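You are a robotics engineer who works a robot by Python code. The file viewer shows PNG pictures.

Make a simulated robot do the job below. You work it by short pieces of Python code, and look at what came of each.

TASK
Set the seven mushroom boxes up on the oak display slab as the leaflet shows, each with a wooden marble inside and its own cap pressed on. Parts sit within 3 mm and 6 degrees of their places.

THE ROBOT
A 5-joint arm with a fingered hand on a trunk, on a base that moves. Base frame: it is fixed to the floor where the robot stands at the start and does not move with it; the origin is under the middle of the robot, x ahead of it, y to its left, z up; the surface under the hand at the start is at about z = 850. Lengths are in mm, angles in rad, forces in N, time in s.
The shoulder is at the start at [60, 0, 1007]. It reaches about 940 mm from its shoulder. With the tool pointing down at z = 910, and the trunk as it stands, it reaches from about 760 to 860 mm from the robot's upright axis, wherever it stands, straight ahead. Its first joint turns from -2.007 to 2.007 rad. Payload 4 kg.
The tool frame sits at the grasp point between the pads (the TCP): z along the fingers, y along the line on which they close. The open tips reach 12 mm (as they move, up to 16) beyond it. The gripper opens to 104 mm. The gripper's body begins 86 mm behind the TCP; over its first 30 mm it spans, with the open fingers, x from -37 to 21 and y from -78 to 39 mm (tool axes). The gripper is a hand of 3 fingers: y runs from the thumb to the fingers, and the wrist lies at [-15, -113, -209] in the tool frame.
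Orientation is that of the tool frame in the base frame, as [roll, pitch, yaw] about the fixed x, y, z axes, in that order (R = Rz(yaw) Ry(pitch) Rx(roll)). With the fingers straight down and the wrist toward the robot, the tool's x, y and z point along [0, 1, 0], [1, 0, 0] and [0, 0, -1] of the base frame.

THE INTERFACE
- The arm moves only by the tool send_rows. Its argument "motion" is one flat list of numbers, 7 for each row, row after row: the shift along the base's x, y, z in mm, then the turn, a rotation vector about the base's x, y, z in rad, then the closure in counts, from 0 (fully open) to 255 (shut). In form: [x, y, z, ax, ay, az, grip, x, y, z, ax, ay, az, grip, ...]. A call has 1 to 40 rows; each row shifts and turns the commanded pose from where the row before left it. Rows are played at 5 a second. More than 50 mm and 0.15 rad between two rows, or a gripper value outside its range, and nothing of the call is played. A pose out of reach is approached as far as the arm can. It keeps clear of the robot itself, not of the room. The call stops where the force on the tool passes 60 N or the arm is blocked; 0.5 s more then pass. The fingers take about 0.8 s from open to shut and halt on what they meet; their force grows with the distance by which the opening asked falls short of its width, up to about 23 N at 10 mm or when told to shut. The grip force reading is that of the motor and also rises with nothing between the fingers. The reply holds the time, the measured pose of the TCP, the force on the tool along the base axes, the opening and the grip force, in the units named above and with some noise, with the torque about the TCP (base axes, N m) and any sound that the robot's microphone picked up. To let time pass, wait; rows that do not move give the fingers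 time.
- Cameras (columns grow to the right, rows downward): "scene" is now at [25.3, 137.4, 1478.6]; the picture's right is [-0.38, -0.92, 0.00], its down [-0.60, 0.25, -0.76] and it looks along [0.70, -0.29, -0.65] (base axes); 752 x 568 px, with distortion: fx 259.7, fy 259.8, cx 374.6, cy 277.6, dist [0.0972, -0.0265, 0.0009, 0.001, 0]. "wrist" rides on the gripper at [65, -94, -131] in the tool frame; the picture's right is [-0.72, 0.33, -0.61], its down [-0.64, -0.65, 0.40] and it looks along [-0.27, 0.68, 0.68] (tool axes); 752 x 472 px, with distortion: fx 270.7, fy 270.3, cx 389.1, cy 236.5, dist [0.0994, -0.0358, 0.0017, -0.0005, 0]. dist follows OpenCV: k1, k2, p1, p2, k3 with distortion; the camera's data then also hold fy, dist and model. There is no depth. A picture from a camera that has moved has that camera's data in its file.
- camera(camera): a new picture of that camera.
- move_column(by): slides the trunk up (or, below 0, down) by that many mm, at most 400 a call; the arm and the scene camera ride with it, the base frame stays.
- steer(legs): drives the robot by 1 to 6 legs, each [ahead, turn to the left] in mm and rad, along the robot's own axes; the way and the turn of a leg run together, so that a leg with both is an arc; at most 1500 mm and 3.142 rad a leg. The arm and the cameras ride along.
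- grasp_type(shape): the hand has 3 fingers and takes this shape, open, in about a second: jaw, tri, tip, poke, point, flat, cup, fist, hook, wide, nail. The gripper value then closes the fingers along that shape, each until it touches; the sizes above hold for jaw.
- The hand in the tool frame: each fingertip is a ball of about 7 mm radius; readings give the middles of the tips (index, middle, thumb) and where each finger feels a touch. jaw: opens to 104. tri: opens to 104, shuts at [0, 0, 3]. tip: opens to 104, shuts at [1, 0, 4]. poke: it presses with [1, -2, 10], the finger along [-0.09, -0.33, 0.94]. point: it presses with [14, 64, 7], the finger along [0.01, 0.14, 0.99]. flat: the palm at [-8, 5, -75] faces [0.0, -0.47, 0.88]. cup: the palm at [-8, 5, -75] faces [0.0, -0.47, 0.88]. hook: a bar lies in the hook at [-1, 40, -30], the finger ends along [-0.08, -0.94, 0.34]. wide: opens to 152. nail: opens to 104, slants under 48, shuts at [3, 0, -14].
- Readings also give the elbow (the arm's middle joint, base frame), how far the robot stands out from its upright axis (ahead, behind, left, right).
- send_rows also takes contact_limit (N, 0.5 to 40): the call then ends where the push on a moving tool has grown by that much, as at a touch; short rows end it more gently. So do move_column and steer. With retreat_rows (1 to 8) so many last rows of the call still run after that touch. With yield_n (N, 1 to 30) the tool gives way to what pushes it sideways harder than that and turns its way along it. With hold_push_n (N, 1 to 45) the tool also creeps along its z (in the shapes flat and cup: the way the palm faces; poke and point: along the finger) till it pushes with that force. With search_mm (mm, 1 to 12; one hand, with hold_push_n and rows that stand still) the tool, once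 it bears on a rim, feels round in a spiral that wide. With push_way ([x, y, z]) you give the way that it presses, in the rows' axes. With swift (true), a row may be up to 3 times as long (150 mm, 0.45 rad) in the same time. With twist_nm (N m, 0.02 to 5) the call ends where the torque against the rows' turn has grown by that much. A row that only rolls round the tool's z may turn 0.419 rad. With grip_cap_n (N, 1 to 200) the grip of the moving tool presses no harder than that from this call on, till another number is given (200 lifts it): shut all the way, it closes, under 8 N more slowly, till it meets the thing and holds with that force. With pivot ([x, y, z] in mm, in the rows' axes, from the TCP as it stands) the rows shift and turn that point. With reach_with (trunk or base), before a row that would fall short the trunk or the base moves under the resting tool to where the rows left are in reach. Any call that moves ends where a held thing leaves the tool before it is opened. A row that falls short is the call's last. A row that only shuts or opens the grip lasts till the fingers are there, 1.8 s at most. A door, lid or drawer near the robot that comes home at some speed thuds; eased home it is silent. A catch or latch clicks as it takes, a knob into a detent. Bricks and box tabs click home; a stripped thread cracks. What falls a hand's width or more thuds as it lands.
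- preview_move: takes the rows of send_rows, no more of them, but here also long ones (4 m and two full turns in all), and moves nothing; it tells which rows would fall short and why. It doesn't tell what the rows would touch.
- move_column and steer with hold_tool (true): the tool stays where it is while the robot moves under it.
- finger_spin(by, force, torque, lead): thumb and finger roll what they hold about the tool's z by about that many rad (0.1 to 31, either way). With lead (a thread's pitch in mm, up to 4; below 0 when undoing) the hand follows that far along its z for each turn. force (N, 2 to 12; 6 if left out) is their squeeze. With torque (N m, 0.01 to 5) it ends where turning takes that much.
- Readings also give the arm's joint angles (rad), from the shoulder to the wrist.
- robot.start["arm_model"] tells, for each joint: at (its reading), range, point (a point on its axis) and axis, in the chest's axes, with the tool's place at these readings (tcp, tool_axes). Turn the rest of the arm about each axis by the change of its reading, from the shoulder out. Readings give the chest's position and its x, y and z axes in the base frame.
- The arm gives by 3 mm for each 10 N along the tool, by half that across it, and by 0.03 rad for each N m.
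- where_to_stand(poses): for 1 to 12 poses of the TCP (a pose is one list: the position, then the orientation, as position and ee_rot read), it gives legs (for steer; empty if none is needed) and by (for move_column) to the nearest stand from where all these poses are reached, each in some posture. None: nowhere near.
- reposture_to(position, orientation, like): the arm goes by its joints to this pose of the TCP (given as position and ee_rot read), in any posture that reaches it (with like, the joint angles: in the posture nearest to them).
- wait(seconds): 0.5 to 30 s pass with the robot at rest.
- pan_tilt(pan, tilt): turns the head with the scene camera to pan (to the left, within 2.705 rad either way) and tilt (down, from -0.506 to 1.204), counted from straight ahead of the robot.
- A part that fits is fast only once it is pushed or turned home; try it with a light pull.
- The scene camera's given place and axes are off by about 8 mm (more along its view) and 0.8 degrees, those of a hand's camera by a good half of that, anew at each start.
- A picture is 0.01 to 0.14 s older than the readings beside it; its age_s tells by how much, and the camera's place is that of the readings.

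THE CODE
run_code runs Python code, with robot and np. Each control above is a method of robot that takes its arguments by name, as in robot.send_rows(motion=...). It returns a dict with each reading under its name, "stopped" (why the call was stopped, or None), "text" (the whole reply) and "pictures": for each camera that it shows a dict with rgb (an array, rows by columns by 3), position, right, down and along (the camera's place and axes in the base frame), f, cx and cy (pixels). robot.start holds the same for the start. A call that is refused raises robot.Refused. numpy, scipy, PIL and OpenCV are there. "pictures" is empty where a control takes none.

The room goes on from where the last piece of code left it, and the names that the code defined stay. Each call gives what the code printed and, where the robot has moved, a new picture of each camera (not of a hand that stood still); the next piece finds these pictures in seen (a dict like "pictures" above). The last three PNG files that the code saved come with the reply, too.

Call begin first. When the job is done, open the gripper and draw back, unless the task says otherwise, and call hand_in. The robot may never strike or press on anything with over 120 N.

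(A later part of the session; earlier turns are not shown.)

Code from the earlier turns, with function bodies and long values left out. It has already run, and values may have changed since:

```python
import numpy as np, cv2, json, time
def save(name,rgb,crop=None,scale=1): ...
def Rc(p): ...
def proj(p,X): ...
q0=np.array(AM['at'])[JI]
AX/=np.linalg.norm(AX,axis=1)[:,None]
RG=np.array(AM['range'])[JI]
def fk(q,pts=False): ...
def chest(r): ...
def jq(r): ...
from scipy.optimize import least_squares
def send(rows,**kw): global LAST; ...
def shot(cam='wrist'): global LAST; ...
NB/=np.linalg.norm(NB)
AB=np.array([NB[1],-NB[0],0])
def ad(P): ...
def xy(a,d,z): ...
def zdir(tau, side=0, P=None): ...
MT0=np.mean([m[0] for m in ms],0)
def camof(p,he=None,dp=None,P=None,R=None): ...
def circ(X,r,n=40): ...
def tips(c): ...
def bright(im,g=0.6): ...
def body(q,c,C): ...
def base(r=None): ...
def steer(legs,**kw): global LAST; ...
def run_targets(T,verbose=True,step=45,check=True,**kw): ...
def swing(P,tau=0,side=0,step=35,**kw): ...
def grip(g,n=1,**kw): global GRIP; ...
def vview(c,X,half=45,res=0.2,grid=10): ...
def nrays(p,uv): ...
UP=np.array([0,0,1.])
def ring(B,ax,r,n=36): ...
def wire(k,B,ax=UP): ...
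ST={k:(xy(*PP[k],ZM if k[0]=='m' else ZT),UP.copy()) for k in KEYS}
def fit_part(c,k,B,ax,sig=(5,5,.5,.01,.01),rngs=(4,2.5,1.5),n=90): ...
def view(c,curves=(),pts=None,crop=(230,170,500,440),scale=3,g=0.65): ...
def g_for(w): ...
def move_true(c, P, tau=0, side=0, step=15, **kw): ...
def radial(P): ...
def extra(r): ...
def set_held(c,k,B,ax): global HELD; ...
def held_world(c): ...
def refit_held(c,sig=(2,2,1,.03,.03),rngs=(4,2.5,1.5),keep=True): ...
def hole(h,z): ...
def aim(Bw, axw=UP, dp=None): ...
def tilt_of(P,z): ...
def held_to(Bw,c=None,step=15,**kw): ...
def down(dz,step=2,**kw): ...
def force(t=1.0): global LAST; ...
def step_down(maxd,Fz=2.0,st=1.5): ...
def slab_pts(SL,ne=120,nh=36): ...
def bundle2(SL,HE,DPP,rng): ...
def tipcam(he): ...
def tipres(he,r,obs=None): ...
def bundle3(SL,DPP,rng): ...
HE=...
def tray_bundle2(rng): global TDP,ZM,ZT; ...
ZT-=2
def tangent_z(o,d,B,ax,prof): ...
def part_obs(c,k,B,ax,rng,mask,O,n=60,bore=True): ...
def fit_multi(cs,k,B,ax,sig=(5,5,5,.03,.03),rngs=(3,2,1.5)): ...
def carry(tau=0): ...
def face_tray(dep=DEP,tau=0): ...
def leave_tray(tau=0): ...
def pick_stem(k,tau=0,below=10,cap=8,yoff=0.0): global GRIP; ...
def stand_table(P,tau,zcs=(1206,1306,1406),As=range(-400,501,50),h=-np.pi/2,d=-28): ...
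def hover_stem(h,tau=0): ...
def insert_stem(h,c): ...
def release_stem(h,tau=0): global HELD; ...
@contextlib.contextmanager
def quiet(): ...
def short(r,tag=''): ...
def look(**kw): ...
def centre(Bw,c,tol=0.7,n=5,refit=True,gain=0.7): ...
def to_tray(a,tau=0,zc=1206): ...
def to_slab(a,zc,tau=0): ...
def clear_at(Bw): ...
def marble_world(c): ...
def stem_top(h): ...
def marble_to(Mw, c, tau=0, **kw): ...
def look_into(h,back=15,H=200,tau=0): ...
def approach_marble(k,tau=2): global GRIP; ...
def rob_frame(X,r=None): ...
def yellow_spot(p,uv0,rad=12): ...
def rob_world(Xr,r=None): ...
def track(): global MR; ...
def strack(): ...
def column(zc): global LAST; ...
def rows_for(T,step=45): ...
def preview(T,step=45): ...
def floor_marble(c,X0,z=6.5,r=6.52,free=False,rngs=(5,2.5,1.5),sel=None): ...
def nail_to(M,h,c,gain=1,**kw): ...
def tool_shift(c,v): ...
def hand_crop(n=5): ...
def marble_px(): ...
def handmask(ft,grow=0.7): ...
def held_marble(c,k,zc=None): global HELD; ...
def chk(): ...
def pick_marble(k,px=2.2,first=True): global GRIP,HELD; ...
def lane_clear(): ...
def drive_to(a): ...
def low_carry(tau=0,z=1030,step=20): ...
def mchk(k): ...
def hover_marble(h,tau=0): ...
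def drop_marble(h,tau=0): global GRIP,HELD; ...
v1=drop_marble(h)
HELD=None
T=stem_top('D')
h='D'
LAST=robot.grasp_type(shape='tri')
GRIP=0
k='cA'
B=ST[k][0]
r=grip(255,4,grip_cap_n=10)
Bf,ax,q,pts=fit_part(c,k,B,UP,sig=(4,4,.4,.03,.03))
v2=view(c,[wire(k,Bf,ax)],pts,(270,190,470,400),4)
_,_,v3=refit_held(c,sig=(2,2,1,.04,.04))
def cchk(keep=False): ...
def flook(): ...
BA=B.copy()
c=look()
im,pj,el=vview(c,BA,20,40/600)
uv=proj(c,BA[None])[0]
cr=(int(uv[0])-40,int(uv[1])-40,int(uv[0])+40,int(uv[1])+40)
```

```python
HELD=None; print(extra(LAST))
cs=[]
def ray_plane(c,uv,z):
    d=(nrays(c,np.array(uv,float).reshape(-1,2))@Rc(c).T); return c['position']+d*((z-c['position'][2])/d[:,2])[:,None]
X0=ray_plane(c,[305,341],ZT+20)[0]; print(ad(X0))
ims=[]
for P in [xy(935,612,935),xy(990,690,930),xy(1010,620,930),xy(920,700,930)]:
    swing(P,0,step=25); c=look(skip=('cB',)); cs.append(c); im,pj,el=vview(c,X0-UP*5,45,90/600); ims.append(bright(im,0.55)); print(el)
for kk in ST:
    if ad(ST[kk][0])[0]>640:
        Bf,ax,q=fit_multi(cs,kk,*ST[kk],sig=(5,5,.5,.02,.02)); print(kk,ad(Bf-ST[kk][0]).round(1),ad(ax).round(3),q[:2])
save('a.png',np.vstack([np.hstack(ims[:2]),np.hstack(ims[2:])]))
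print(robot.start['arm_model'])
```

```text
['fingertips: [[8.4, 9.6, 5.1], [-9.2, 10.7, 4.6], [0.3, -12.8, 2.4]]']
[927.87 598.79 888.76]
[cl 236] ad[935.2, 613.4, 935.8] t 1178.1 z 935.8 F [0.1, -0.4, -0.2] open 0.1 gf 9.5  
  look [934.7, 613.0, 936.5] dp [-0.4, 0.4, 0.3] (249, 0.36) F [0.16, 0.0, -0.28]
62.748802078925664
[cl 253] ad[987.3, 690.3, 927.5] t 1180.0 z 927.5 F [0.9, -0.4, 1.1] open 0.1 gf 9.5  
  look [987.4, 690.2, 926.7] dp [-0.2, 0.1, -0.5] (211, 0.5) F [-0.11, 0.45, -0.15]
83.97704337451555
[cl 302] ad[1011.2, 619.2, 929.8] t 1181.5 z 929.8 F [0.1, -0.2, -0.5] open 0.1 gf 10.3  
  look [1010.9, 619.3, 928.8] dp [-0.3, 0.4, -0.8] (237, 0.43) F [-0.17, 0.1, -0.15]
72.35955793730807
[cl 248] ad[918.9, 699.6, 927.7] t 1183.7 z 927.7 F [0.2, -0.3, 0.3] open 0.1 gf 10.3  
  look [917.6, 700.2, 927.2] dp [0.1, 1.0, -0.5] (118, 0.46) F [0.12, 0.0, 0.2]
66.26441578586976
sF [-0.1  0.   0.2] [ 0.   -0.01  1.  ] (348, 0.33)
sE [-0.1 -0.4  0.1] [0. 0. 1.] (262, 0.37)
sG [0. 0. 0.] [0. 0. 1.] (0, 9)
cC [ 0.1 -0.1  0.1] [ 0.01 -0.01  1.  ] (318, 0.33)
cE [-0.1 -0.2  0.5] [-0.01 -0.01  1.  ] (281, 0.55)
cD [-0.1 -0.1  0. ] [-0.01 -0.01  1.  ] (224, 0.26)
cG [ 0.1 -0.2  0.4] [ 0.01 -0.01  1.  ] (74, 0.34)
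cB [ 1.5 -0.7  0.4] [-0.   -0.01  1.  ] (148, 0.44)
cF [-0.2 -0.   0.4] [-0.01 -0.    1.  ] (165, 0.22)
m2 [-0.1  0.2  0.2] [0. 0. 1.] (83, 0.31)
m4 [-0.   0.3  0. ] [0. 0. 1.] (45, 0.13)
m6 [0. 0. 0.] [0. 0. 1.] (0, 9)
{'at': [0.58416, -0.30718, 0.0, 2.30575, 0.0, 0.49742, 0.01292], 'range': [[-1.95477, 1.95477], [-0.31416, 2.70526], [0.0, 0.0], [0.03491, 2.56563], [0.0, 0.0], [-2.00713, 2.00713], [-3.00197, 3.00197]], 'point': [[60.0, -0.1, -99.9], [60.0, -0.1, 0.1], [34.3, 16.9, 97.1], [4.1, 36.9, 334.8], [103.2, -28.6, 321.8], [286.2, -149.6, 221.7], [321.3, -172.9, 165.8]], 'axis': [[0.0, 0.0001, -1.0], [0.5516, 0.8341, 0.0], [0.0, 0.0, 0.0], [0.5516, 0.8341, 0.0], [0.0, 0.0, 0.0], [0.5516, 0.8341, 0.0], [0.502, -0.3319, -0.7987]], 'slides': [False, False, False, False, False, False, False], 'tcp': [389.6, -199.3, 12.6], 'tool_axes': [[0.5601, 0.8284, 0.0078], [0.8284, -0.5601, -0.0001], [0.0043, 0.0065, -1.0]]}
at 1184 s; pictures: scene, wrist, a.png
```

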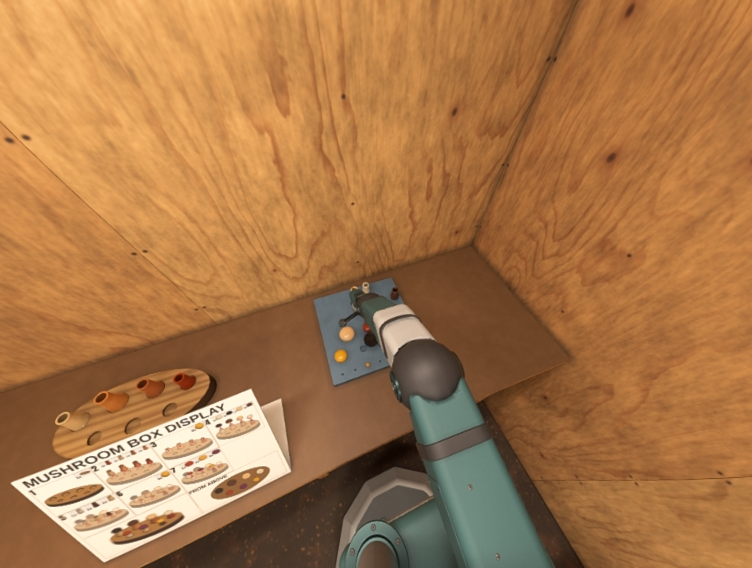

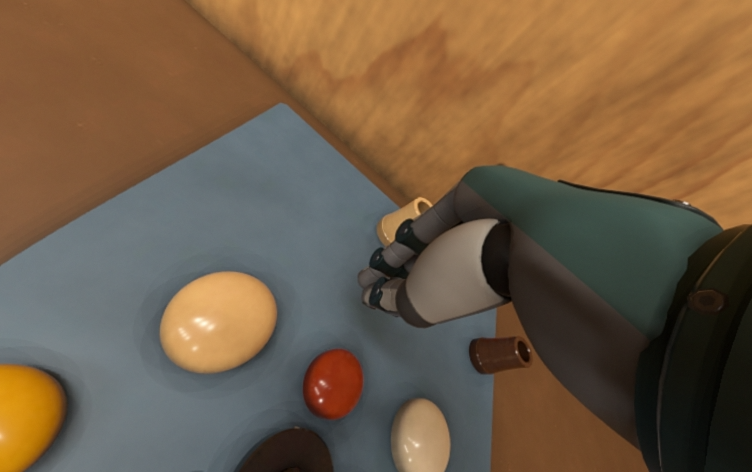

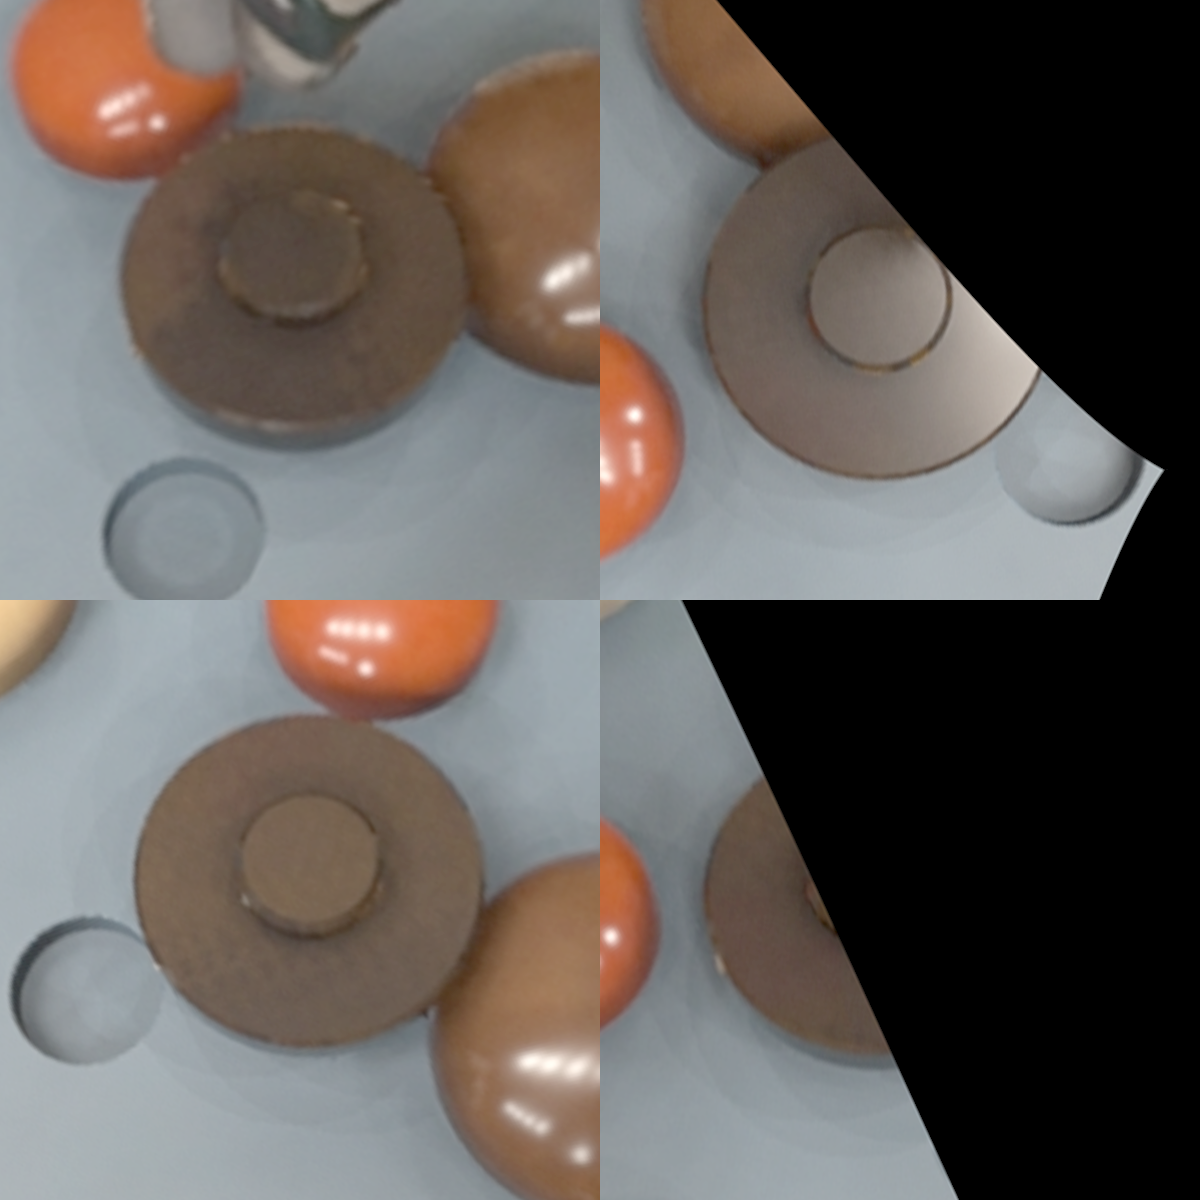

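```python
Bf,ax,q=fit_multi(cs,'cB',*ST['cB'],sig=(5,5,.3,.005,.005)); ST['cB']=(Bf,UP.copy())
Bu,axu,q=fit_multi(cs[:3],'cA',X0*[1,1,0]+[0,0,ZT+21.5],-UP,sig=(8,8,2,.1,.1),rngs=(6,4,2.5,1.5)); print(ad(Bu).round(1),ad(axu).round(3),q)
ims=[]
for c in cs[:3]:
    im,pj,el=vview(c,Bu,32,64/600); im=np.ascontiguousarray(bright(im,0.5))
    for X,col in ((ring(Bu,axu,25.47,60)[0],(0,255,0)),(ring(Bu-axu*6.5,axu,10.1,30)[0],(255,0,0)),(ring(Bu,axu,10.1,30)[0],(0,255,255))):
        for u in pj(X): cv2.circle(im,(int(u[0]),int(u[1])),1,col,-1)
    ims.append(im)
save('a.png',np.hstack(ims))
print(RG,MT0,HE)
```

```text
[928.6 602.3 888.7] [ 0.04 -0.04 -1.  ] (164, 0.63, [0.15, 0.13, 0.43, 1.92, 2.55])
[[-1.95  1.95]
 [-0.31  2.71]
 [ 0.03  2.57]
 [-2.01  2.01]
 [-3.    3.  ]] [  64.48  -93.72 -131.32] [-3.15  0.98 -3.12  6.28  5.54  4.45]
at 1184 s; pictures: a.png
```

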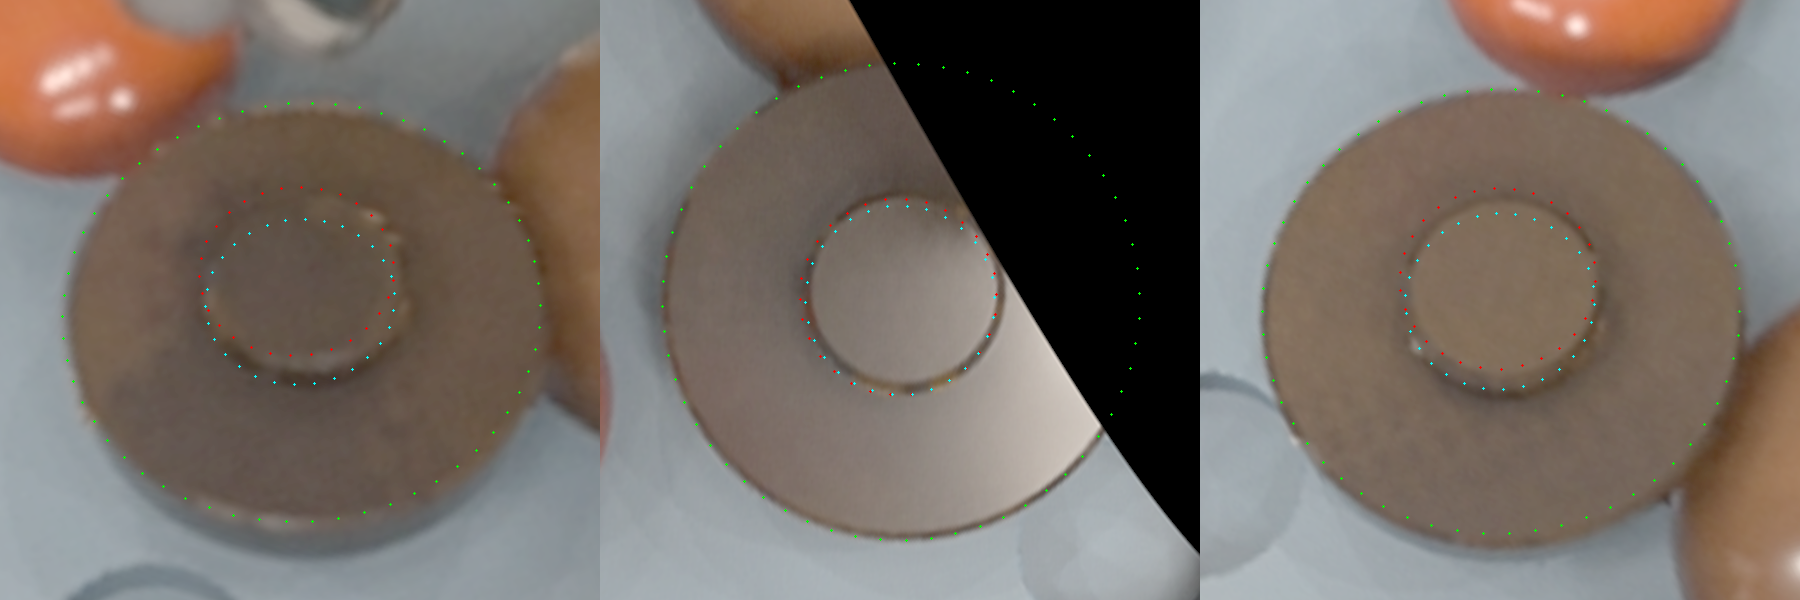

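```python
GRIP=g_for(2*25.5+8)
low_carry(); drive_to(1010); print(base())
cs2=[]
for P in [xy(928,600,960),xy(960,560,925),xy(900,550,915),xy(990,600,930)]:
    swing(P,0,step=25); c=look(); cs2.append(c)
for sg in ((8,8,3,.1,.1),(8,8,3,.005,.005)):
    Bu,axu,q=fit_multi(cs[:3]+cs2,'cA',xy(928.6,602.3,889.5),-UP,sig=sg,rngs=(3,2,1.5)); print(ad(Bu).round(1),ad(axu).round(3),q)
ims=[]
for c in cs2:
    im,pj,el=vview(c,Bu,35,70/500); im=np.ascontiguousarray(bright(im,0.5))
    for X,col in ((ring(Bu,axu,25.47,60)[0],(0,255,0)),(ring(Bu-axu*6,axu,9.8,30)[0],(255,0,0)),(ring(Bu+axu*7.5,axu,25.47,60)[0],(0,255,255))):
        for u in pj(X): cv2.circle(im,(int(u[0]),int(u[1])),1,col,-1)
    ims.append(im)
save('a.png',np.vstack([np.hstack(ims[:2]),np.hstack(ims[2:])]))
```

```text
[cl 248] ad[919.5, 698.8, 1033.1] t 1185.7 z 1033.1 F [-0.4, -0.5, -0.1] open 58.6 gf 0.0  
[cl 223] ad[896.5, 685.4, 1030.5] t 1186.5 z 1030.5 F [1.1, 0.3, -0.3] open 58.6 gf 0.0  
steer [[180.669, 0.0]] -> [1012.672, -13.766, -1.588]  [996.3, -802.2, 1030.4] 1188.3
[1012.67  -13.77   -1.59]
[cl 261] ad[929.3, 602.7, 960.3] t 1190.4 z 960.3 F [-0.1, 0.6, -0.6] open 58.6 gf 0.1  
  look [928.7, 601.0, 959.2] dp [-0.4, -0.2, -0.0] (179, 0.32) F [0.07, 0.5, 0.04]
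[cl 270] ad[959.9, 557.5, 926.1] t 1191.8 z 926.1 F [-0.1, -0.3, -0.2] open 58.6 gf 0.1  
  look [958.2, 557.8, 926.3] dp [-0.5, 1.6, 0.3] (208, 0.31) F [-0.53, -0.14, -0.19]
[cl 241] ad[898.8, 550.6, 913.8] t 1193.5 z 913.8 F [-0.6, 0.1, -0.2] open 58.6 gf 0.0  
  look [897.8, 551.0, 913.6] dp [0.3, 0.7, -0.2] (149, 0.21) F [0.12, 0.15, 0.05]
[cl 252] ad[989.7, 601.7, 929.0] t 1195.5 z 929.0 F [0.7, -0.4, 0.0] open 58.6 gf 0.1  
  look [989.6, 600.9, 929.6] dp [-1.1, -0.2, 0.7] (250, 0.41) F [0.01, -0.29, 0.02]
[928.8 602.1 888.4] [ 0.02 -0.01 -1.  ] (370, 0.62, [0.12, 0.1, 0.22, 1.22, 0.95])
[929.  602.1 888.1] [ 0. -0. -1.] (366, 0.62, [0.12, 0.07, 0.21, 0.47, 0.44])
at 1196 s; pictures: scene, wrist, a.png
```

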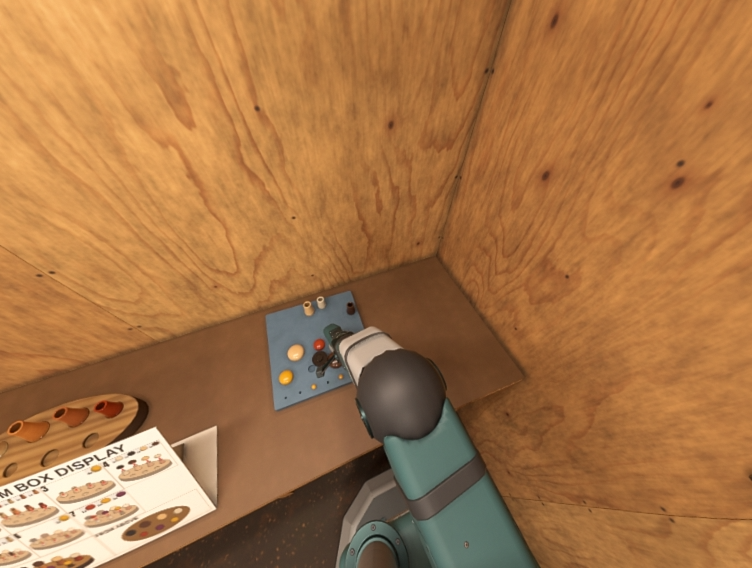

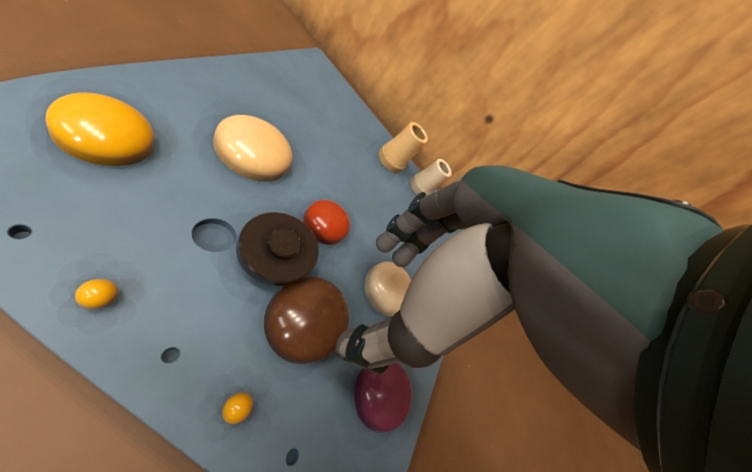

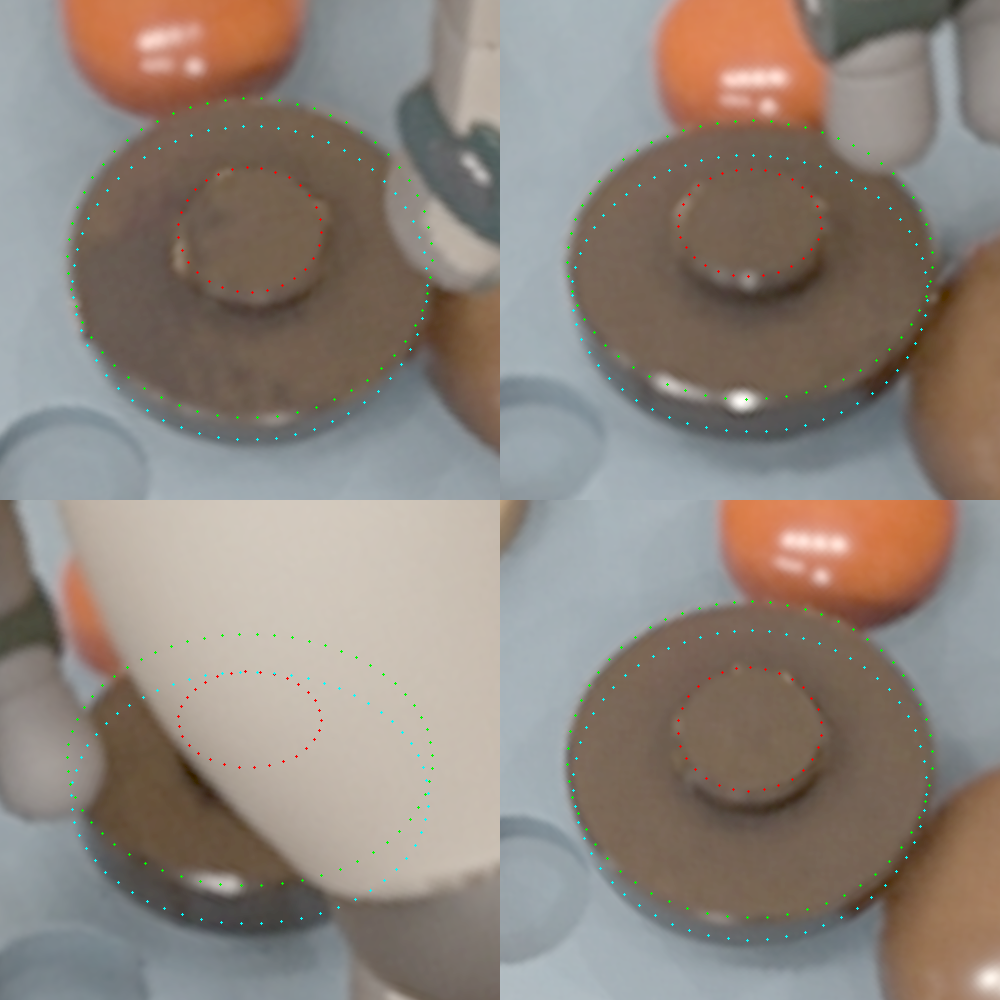

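```python
Bu=xy(928.9,602.1,888.3); k='cA'
low_carry(); drive_to(1160); print(base())
grip(g_for(2*25.5+5),3); print(LAST['opening'],LAST['fingertips'])
G=Bu+UP*0.6
swing(G+UP*45,0,step=20); c=look()
move_true(c,G+UP*16,0,step=8); c=look()
for i in range(3):
    e=G+UP*16-c['P']
    if np.linalg.norm(e[:2])<0.8: break
    move_true(c,c['P']+e*0.7,0); c=look()
print([ad(t-Bu).round(1) for t in tips(c)],[np.linalg.norm((t-Bu)[:2]).round(1) for t in tips(c)], [np.linalg.norm((t-ST['cE'][0])[:2]).round(1) for t in tips(c)],[np.linalg.norm((t-ST['cB'][0])[:2]).round(1) for t in tips(c)])
save('a.png',view(c,[wire(k,Bu,-UP)],None,(270,190,470,400),4))
```

```text
[cl 316] ad[991.5, 601.0, 1029.7] t 1197.6 z 1029.7 F [0.5, 0.3, -0.1] open 58.6 gf 0.1  
[cl 326] ad[1078.2, 684.3, 1031.5] t 1199.4 z 1031.5 F [0.2, 0.7, 0.7] open 58.6 gf 0.1  
steer [[0.0, 0.014]] -> [1013.17, -14.782, -1.57]  [993.4, -789.9, 1030.1] 1200.0
steer [[147.423, 0.0]] -> [1165.759, -14.298, -1.568]  [1044.1, -937.4, 1030.3] 1201.7
[1165.76  -14.3    -1.57]
55.8 [[8.1, 35.1, 3.8], [-8.7, 35.1, 3.8], [0.3, -35.8, 3.2]]
Traceback (most recent call last):
  File "code111", line 5, in <module>
    swing(G+UP*45,0,step=20); c=look()
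    ~~~~~^^^^^^^^^^^^^^^^^^^
  File "code20", line 27, in swing
    p0,Ra=pose(LAST); return run_targets(arc_targets(p0,Ra[:,2],P,tau,side,step),**kw)
                             ~~~~~~~~~~~^^^^^^^^^^^^^^^^^^^^^^^^^^^^^^^^^^^^^^^^^^^^^^
  File "code20", line 21, in run_targets
    rw,q=plan(p0,Ra,q,c,C,[(X,z)],step,0.12); rows+=rw; p0=np.array(X,float); Ra=C@fk(q)[1]; mc=min(mc,clear(q,c,C))
         ~~~~^^^^^^^^^^^^^^^^^^^^^^^^^^^^^^^
  File "code7", line 19, in plan
    if e>1.5: raise RuntimeError(f'unreachable {P} {e} {q}')
              ^^^^^^^^^^^^^^^^^^^^^^^^^^^^^^^^^^^^^^^^^^^^^^
RuntimeError: unreachable [ 883.6  -695.97  939.58] 9.935875338863758 [-1.95  1.16  1.33  0.01  0.01]
at 1203 s; pictures: scene, wrist
```

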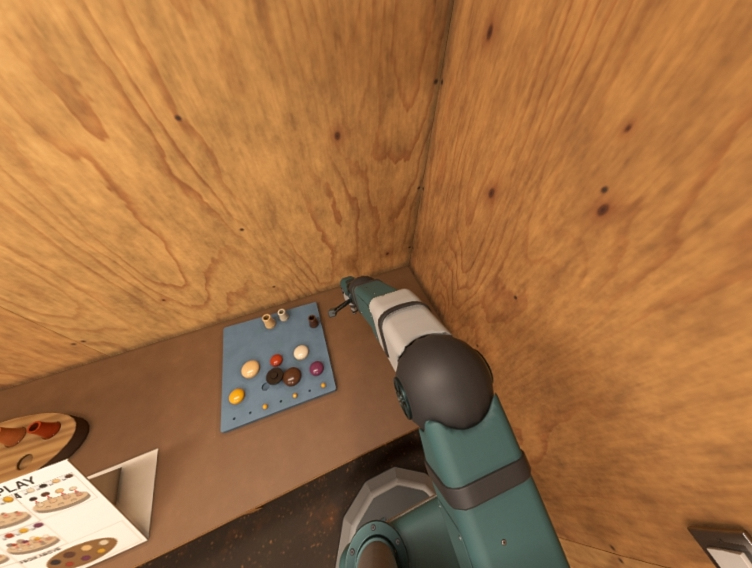

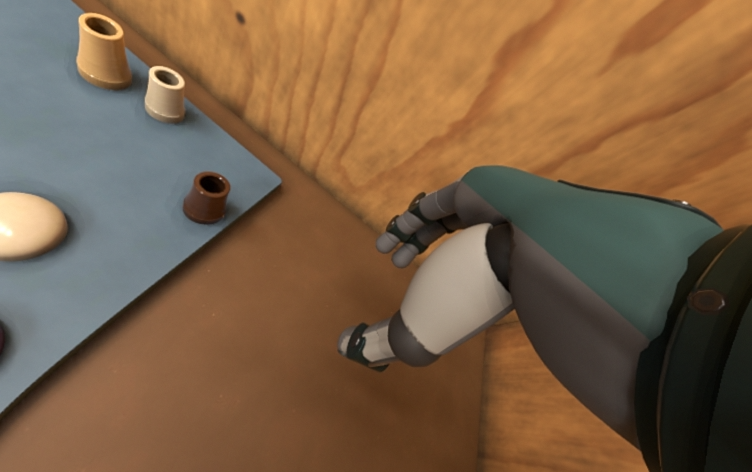

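```python
steer([[0,0.25]])
swing(G+UP*45,0,step=20); c=look()
move_true(c,G+UP*16,0,step=8); c=look()
for i in range(3):
    e=G+UP*16-c['P']
    if np.linalg.norm(e[:2])<0.8: break
    move_true(c,c['P']+e*0.7,0); c=look()
print([ad(t-Bu).round(1) for t in tips(c)],[np.linalg.norm((t-Bu)[:2]).round(1) for t in tips(c)], [np.linalg.norm((t-ST['cE'][0])[:2]).round(1) for t in tips(c)],[np.linalg.norm((t-ST['cB'][0])[:2]).round(1) for t in tips(c)])
save('a.png',view(c,[wire(k,Bu,-UP)],None,(270,190,470,400),4))
```

```text
steer [[0.0, 0.25]] -> [1165.672, -13.317, -1.321]  [979.4, -772.9, 1030.9] 1204.1
[cl 287] ad[927.5, 603.9, 935.2] t 1206.2 z 935.2 F [-0.3, 1.1, -0.2] open 56.2 gf 0.0  
  look [927.7, 603.8, 935.5] dp [0.1, -0.5, 0.3] (183, 0.4) F [0.33, -0.26, 0.23]
[cl 288] ad[928.3, 602.1, 902.9] t 1208.0 z 902.9 F [-1.0, 0.2, -0.2] open 56.2 gf 0.1  
  look [928.5, 601.7, 903.3] dp [-0.3, -0.3, 0.5] (152, 0.43) F [-0.32, -0.1, 0.43]
[array([-22.6,  28. ,  11.4]), array([-7.4, 35.1, 11.4]), array([ 14.5, -32.9,  11.7])] [np.float64(36.0), np.float64(35.9), np.float64(36.0)] [np.float64(41.1), np.float64(25.2), np.float64(87.1)] [np.float64(85.5), np.float64(78.0), np.float64(36.9)]
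at 1208 s; pictures: scene, wrist, a.png
```

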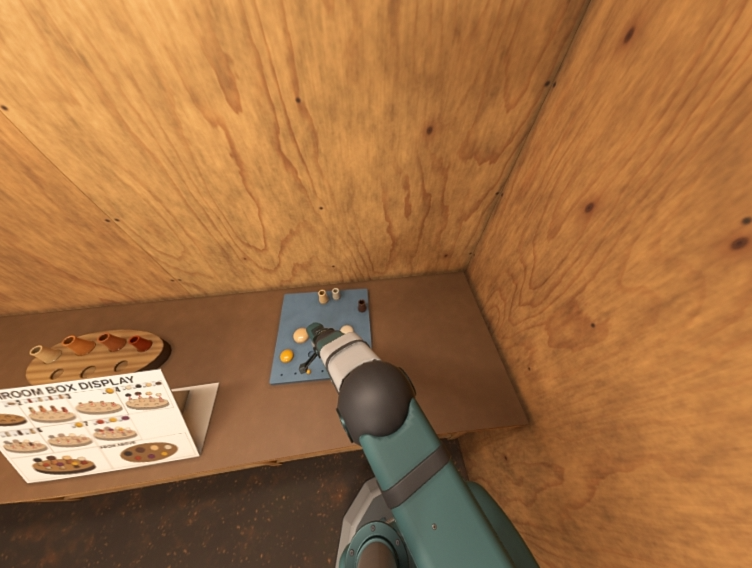

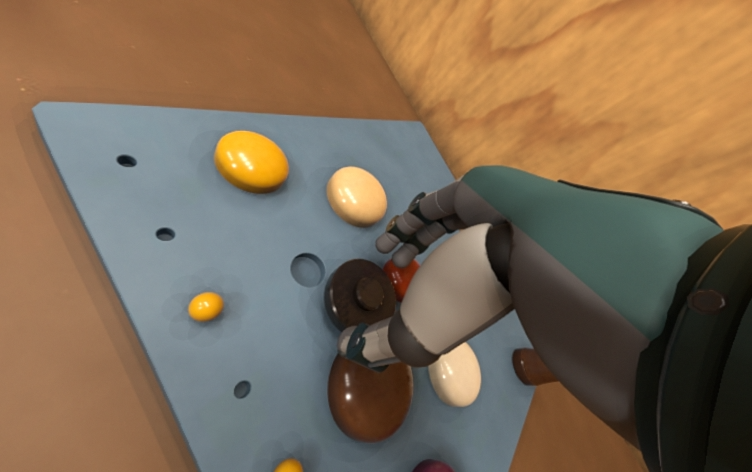

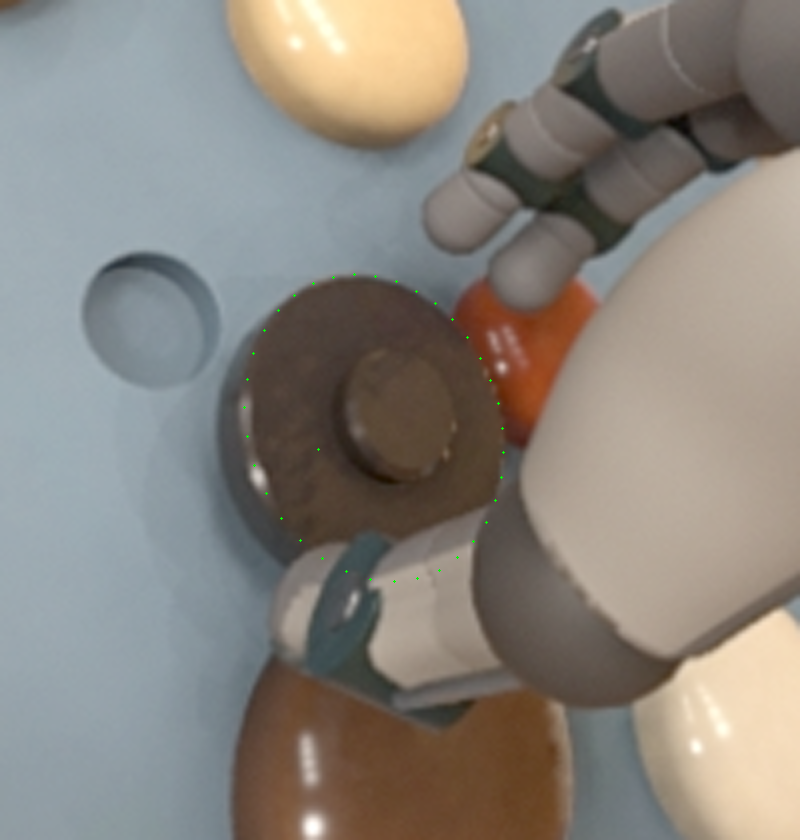

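```python
r=move_true(c,G+UP*0.3,0,step=5,contact_limit=2); c=look(); print(extra(LAST))
e=G-c['P']; print(ad(e).round(1))
if np.linalg.norm(e)>1.0: move_true(c,c['P']+e*0.7,0); c=look()
print([ad(t-Bu).round(1) for t in tips(c)])
r=grip(255,4,grip_cap_n=10); short(r); print(extra(r))
c=look(); Bf,ax,q,pts=fit_part(c,k,Bu,-UP,sig=(2,2,1,.05,.05)); print('  gripped',ad(Bf-Bu).round(1),ad(ax).round(3),q)
v2=view(c,[wire(k,Bf,ax)],pts,(270,190,470,400),4); set_held(c,k,Bf,ax)
send([[0,0,3,0,0,0,GRIP]]*5); c=look(); _,_,v3=refit_held(c,sig=(2,2,1,.04,.04)); print(LAST['opening'],LAST['grip_force'],extra(LAST))
save('a.png',np.hstack([v2,v3]))
```

```text
[cl 289] ad[929.2, 602.2, 888.9] t 1209.5 z 888.9 F [0.8, 0.9, -0.2] open 56.2 gf 0.2  
  look [930.4, 601.7, 889.6] dp [0.0, -1.2, 0.4] (143, 0.45) F [0.22, 0.31, -0.16]
['fingertips: [[8.1, 35.1, 3.8], [-8.7, 35.1, 3.8], [0.3, -35.8, 3.2]]']
[-1.5  0.4 -0.7]
[cl 288] ad[928.7, 603.3, 887.8] t 1210.4 z 887.8 F [-0.5, -0.2, 0.9] open 56.2 gf 0.2  
  look [929.4, 602.9, 888.3] dp [-0.3, -0.8, 0.3] (138, 0.44) F [0.31, -0.19, -0.3]
[array([-21.5,  29.4,  -3.9]), array([-6.2, 36.3, -4. ]), array([ 15.1, -31.9,  -3.1])]
 t 1212.5 z 888.1 F [-0.09, 0.05, -0.11] open 43.2 gf 10.7  
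['fingertips: [[9.3, 28.5, 3.6], [-8.5, 27.8, 3.9], [-0.2, -31.0, 3.0]]', 'touch: [[7.5, 23.7, 5.4], [-8.1, 22.9, 5.4], [0.6, -25.6, 3.7]]', "joints allow a turn about the tool's z of: [0.0, 0.0]"]
  look [929.4, 603.0, 888.3] dp [-0.3, -0.8, 0.2] (143, 0.45) F [-0.41, -0.11, -0.27]
  gripped [-0.9  1.   0.3] [ 0.02  0.01 -1.  ] (34, 0.42)
  held cA [ 1.2  0.7 -0.3] [-0.02  0.01  1.  ]
  look [930.0, 602.7, 902.4] dp [-0.7, 0.0, -0.3] (149, 0.42) F [0.14, -0.28, -0.13]
  fit (36, 0.33) base [928.8 603.  902.8] axis [ 0.03  0.02 -1.  ]
  held cA [ 1.   0.8 -0.4] [-0.04  0.01  1.  ]
42.9 9.9 ['fingertips: [[9.3, 28.5, 3.6], [-8.5, 27.8, 3.9], [-0.2, -31.0, 3.0]]', 'touch: [[9.0, 23.7, 5.2], [-7.8, 22.8, 5.3], [0.1, -26.7, 4.5]]']
at 1215 s; pictures: scene, wrist, a.png
```

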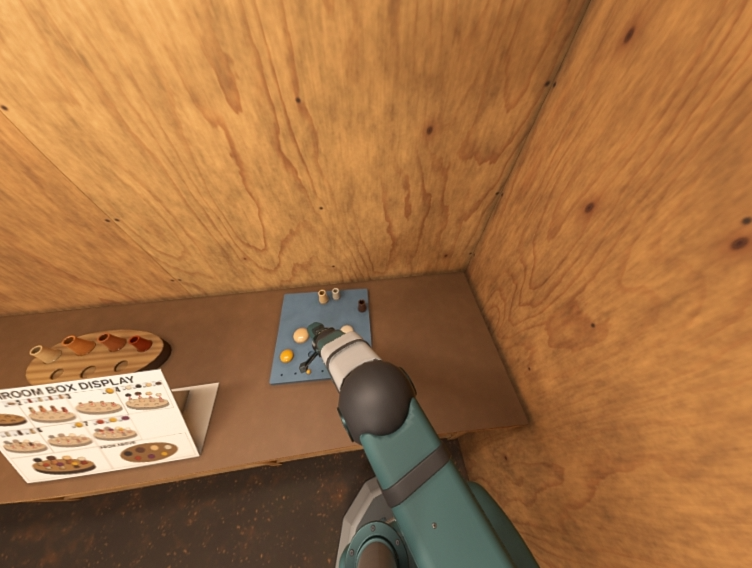

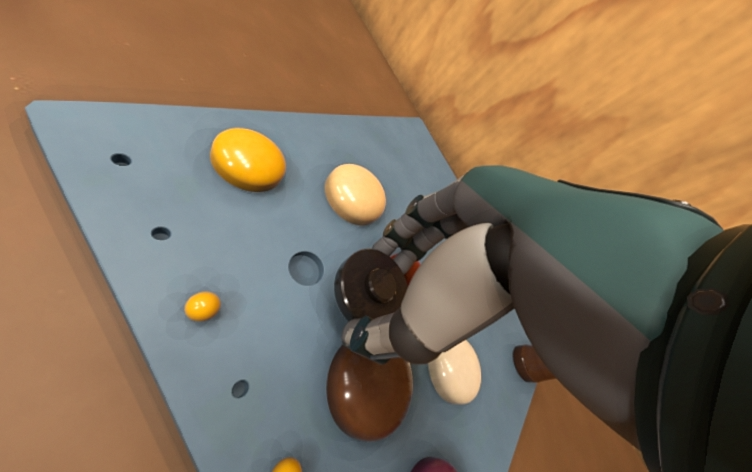

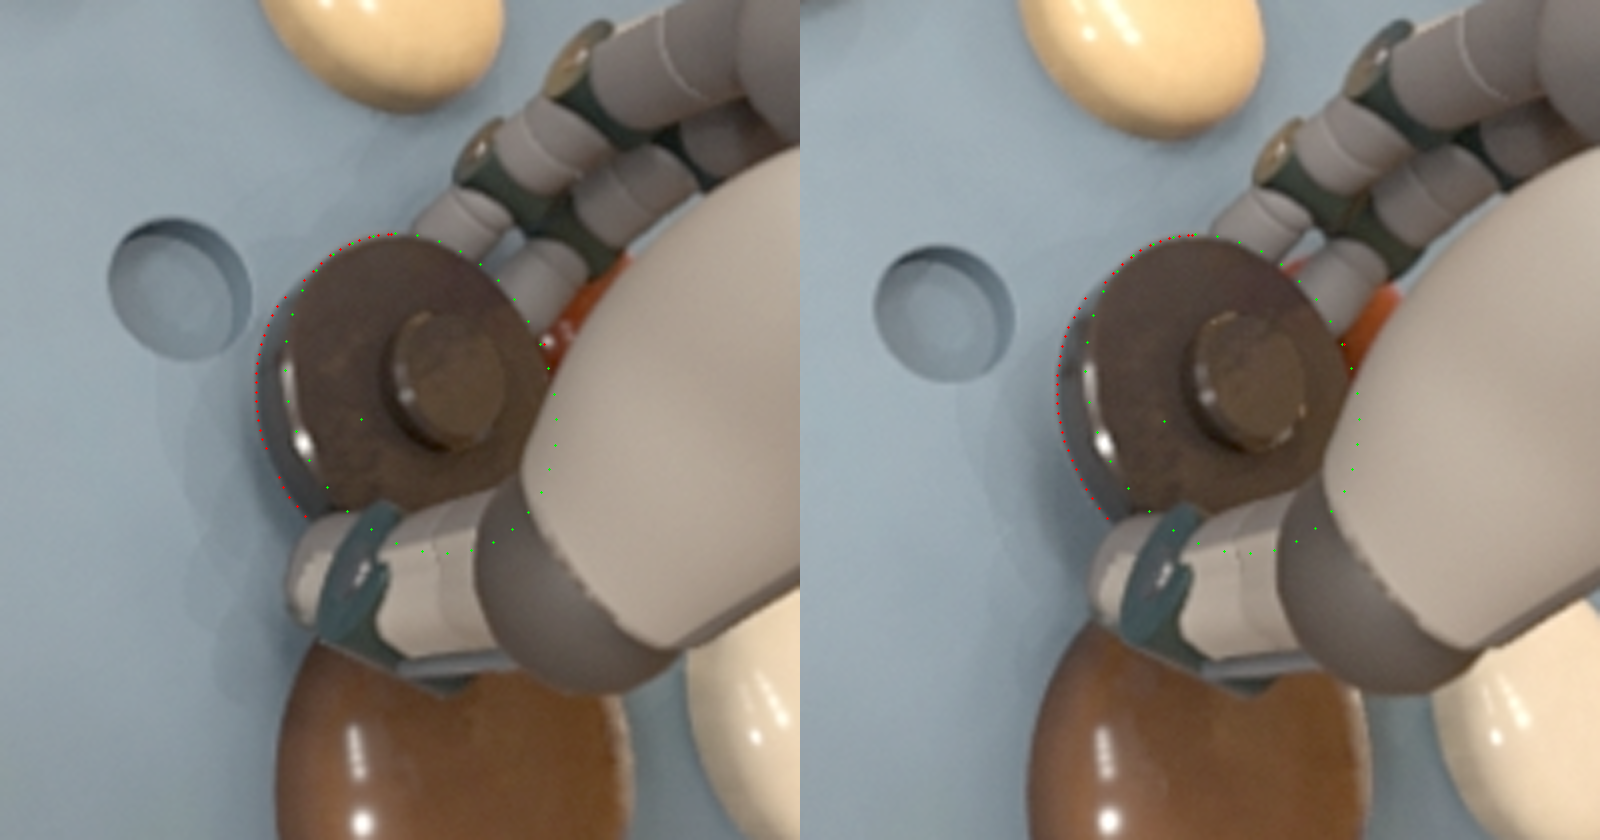

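```python
P=c['P'].copy(); P[2]=922; move_true(c,P,0,step=8)
W=xy(1270,600,922); r=swing(W,0,step=14); assert not r['stopped']
cchk()
r=swing(xy(1270,600,875),0,step=8); cchk()
for amp in (5,10,20):
    r=send([[amp,0,0,0,0,0,GRIP],[-amp,0,0,0,0,0,GRIP],[0,amp,0,0,0,0,GRIP],[0,-amp,0,0,0,0,GRIP],[0,0,amp,0,0,0,GRIP],[0,0,-amp,0,0,0,GRIP]]); short(r); 
    if r['stopped']: break
    v=cchk()
save('a.png',v)
```

```text
[cl 289] ad[930.1, 603.1, 921.6] t 1215.8 z 921.6 F [0.0, -0.2, -0.5] open 42.9 gf 9.8  
[cl 300] ad[1268.7, 598.3, 922.2] t 1221.3 z 922.2 F [0.1, 0.3, -1.1] open 42.9 gf 9.8  
   cap in tool [ 0.8  0.5 -0.2] [-0.03 -0.01  1.  ] model [ 1.   0.8 -0.4] [-0.04  0.01  1.  ] open 42.8 10.3
[cl 570] ad[1270.5, 601.5, 875.8] t 1223.4 z 875.8 F [-0.2, -0.6, -1.1] open 42.1 gf 9.9  
   cap in tool [ 1.2  0.3 -0.1] [-0.04 -0.01  1.  ] model [ 1.   0.8 -0.4] [-0.04  0.01  1.  ] open 42.1 10.3
 t 1225.6 z 875.7 F [0.0, -0.4, 0.9] open 42.6 gf 10.1  
   cap in tool [ 1.7  0.5 -0.1] [-0.03 -0.01  1.  ] model [ 1.   0.8 -0.4] [-0.04  0.01  1.  ] open 42.6 9.7
 t 1227.6 z 874.9 F [0.3, 0.2, -0.4] open 43.1 gf 9.3  
   cap in tool [ 1.5  0.4 -0.2] [-0.04  0.    1.  ] model [ 1.   0.8 -0.4] [-0.04  0.01  1.  ] open 43.1 10.3
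 t 1229.8 z 873.6 F [0.8, 0.0, -1.3] open 42.8 gf 10.6  
   cap in tool [ 1.6  0.4 -0.2] [-0.04 -0.    1.  ] model [ 1.   0.8 -0.4] [-0.04  0.01  1.  ] open 42.8 10.1
at 1230 s; pictures: scene, wrist, a.png
```

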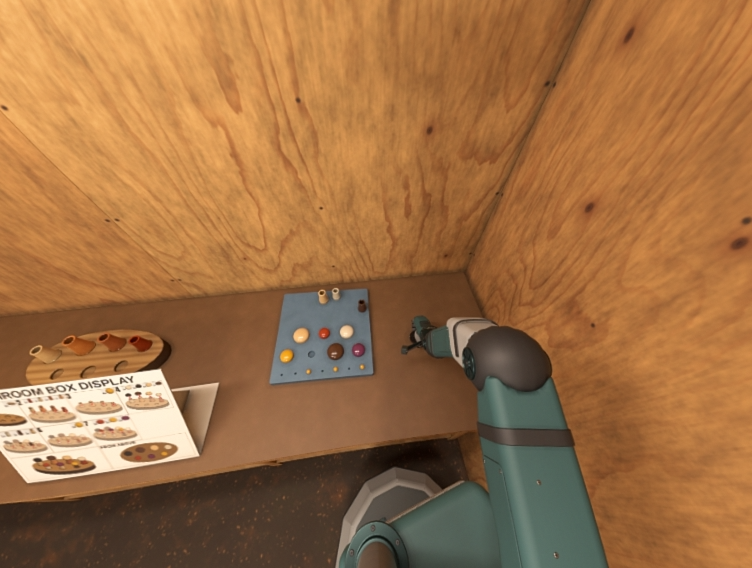

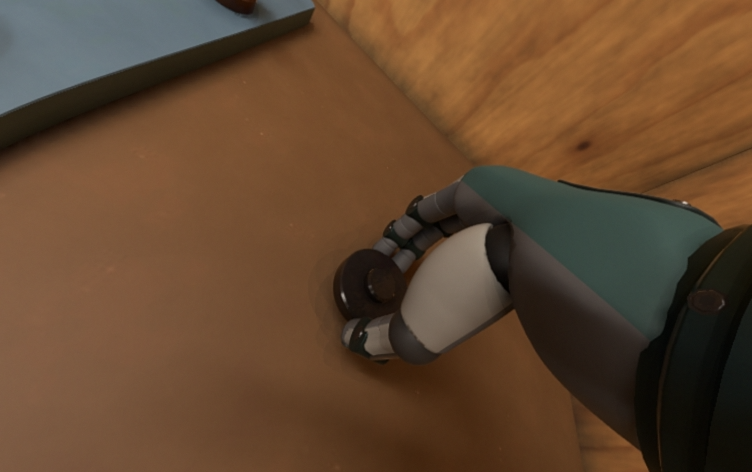

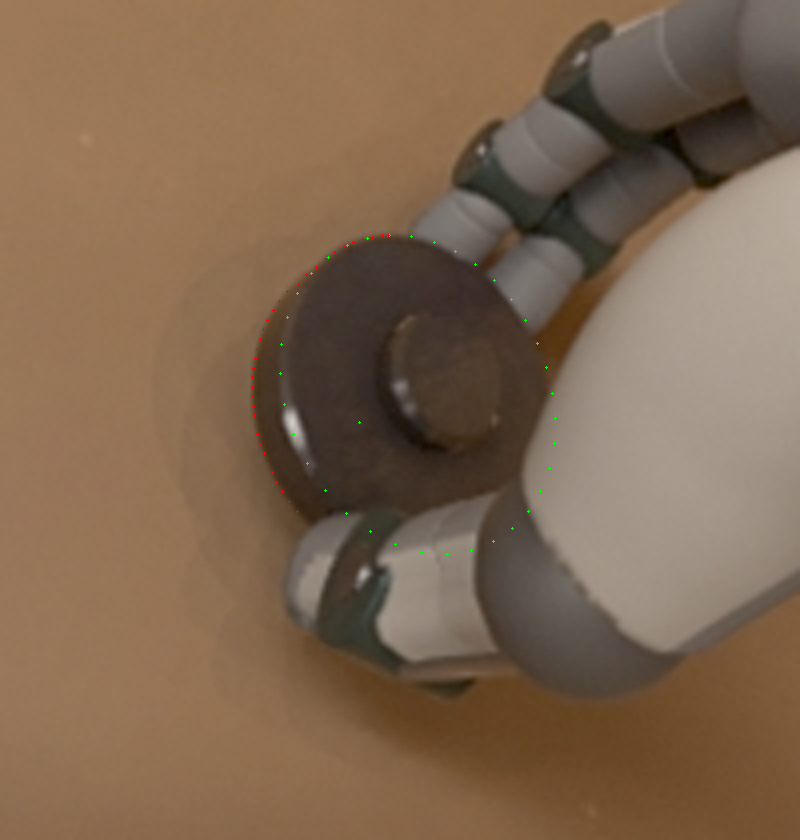

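```python
F=step_down(9,Fz=1.0,st=1.2)
c=flook(); Bu,axu=held_world(c); print(ad(Bu))
grip(g_for(52),2); grip(g_for(66),2); HELD=None
cs=[flook()]
for d in (UP*25,UP*45+AB*40,UP*30+AB*40-NB*50):
    P=Bu+d; run_targets([(P,zdir(0,0,P))],step=15); cs.append(flook())
Bu,axu,q=fit_multi(cs,k,Bu,-UP,sig=(5,5,2,.01,.01)); print(ad(Bu).round(1),ad(axu).round(3),q)
AXT=np.array([0,.6,.8]); 
p_,R_,J_=fk(q0,True); AXT=R_.T@AX[4]; print('J5 axis in tool',AXT, R_.T@(J_[4]-p_), R_.T@(J_[3]-p_))
def solve(X,beta,roll,pt,qi):
    c_,C_=chest(LAST)
    def f(q):
        p,R=fk(q); Rw=C_@R; return np.r_[c_+C_@p+Rw@pt-X,300*((Rw@AXT)[2]+np.sin(np.radians(beta))),300*(q[4]-np.radians(roll))]
    o=least_squares(f,np.clip(qi,RG[:,0]+1e-3,RG[:,1]-1e-3),bounds=(RG[:,0],RG[:,1])); assert np.linalg.norm(o.fun)<0.5,o.fun
    p,R=fk(o.x); return o.x,c_+C_@p,C_@R
def low_points(q):
    c_,C_=chest(LAST); S,r,nm=body(q,c_,C_); p,R=fk(q); p=c_+C_@p; R=C_@R; out={}
    for s,rr,n in zip(S,r,nm):
        if n!='fing': out[n]=min(out.get(n,1e9),round(s[2]-rr-850))
    box=np.array([[x,y,z] for x in(-37,21) for y in(-78,39) for z in(-86,-116)]); out['body']=round(((p+box@R.T)[:,2]).min()-850)
    box=np.array([[x,y,z] for x in(-28,24) for y in(-50,55) for z in(-45,)]); out['knuck']=round(((p+box@R.T)[:,2]).min()-850)
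    return out
PTt=np.array([1.5,0,3.7])
for beta,roll in ((53,0),(28,66),(28,-66),(25,69),(25,-69),(17,77),(17,-77),(17,100),(17,-100),(17,114),(17,-114)):
    q,P,R=solve(Bu-UP*3.2,beta,roll,PTt,jq(LAST)); print(beta,roll,q.round(2),'x,y,z up',R[2].round(2),low_points(q))
```

```text
[980.7, -1007.0, 872.6] [-0.1  -0.28 -0.55] [0.0, 0.01, -0.02] 42.8 []
    [981.1, -1008.6, 872.4] [ 0.12 -0.07 -0.39] [-0.02, 0.01, 0.03] 42.8 []
    [980.4, -1008.5, 870.7] [-0.03  0.3  -0.73] [0.0, -0.01, -0.02] 42.8 []
    [980.4, -1008.5, 870.7] [-0.06  0.09 -0.32] [0.0, -0.03, 0.01] 42.8 []
    [980.4, -1006.9, 870.0] [-0.22 -0.99  1.43] [0.03, 0.01, 0.03] 42.8 []
[1269.22  602.17  870.4 ]
[cl 572] ad[1270.6, 604.5, 896.2] t 1239.1 z 896.2 F [0.7, 0.0, -1.2] open 64.3 gf 0.1  
[cl 605] ad[1307.7, 601.7, 914.2] t 1240.6 z 914.2 F [0.4, -0.8, -0.2] open 64.3 gf 0.0  
[cl 602] ad[1309.7, 551.7, 903.3] t 1242.3 z 903.3 F [0.2, 0.6, -0.3] open 64.2 gf 0.1  
[1269.6  601.2  871.5] [-0.   -0.01 -1.  ] (187, 0.75, [0.3, 0.12, 0.43, 0.83, 0.81])
J5 axis in tool [-0.   0.6  0.8] [ -15.19  -71.38 -153.32] [ -15.11 -113.51 -209.21]
53 0 [-1.22  1.18  1.6  -0.28  0.  ] x,y,z up [-0.  0. -1.] {'wrist': 181, 'fore': 208, 'roll': 89, 'cam': 143, 'body': 108, 'knuck': 67}
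28 66 [-1.18  1.38  1.72 -1.05  1.15] x,y,z up [ 0.81  0.   -0.59] {'wrist': 80, 'fore': 110, 'roll': 31, 'cam': 133, 'body': 40, 'knuck': 23}
28 -66 [-1.29  1.31  1.74 -0.99 -1.15] x,y,z up [-0.81  0.   -0.59] {'wrist': 107, 'fore': 137, 'roll': 58, 'cam': 31, 'body': 55, 'knuck': 29}
25 69 [-1.18  1.42  1.71 -1.12  1.2 ] x,y,z up [ 0.85  0.01 -0.53] {'wrist': 67, 'fore': 97, 'roll': 24, 'cam': 127, 'body': 33, 'knuck': 19}
25 -69 [-1.29  1.34  1.74 -1.07 -1.2 ] x,y,z up [-0.85  0.   -0.53] {'wrist': 95, 'fore': 125, 'roll': 52, 'cam': 20, 'body': 49, 'knuck': 25}
17 77 [-1.18  1.52  1.64 -1.29  1.34] x,y,z up [ 0.93 -0.   -0.36] {'wrist': 31, 'fore': 61, 'roll': 4, 'cam': 109, 'body': 15, 'knuck': 8}
17 -77 [-1.3   1.43  1.7  -1.27 -1.34] x,y,z up [-0.93 -0.   -0.36] {'wrist': 62, 'fore': 92, 'roll': 36, 'cam': -9, 'body': 33, 'knuck': 15}
17 100 [-1.19  1.56  1.61 -1.3   1.75] x,y,z up [ 0.94 -0.31 -0.13] {'wrist': 16, 'fore': 47, 'roll': -10, 'cam': 106, 'body': -18, 'knuck': -20}
17 -100 [-1.31  1.47  1.68 -1.28 -1.75] x,y,z up [-0.94 -0.31 -0.13] {'wrist': 47, 'fore': 78, 'roll': 22, 'cam': -12, 'body': 0, 'knuck': -13}
17 114 [-1.2   1.58  1.59 -1.31  1.99] x,y,z up [ 0.87 -0.49  0.  ] {'wrist': 9, 'fore': 39, 'roll': -17, 'cam': 100, 'body': -34, 'knuck': -34}
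17 -114 [-1.31  1.5   1.66 -1.29 -1.99] x,y,z up [-0.87 -0.49  0.  ] {'wrist': 38, 'fore': 68, 'roll': 12, 'cam': -10, 'body': -18, 'knuck': -28}
at 1243 s; pictures: scene, wrist
```

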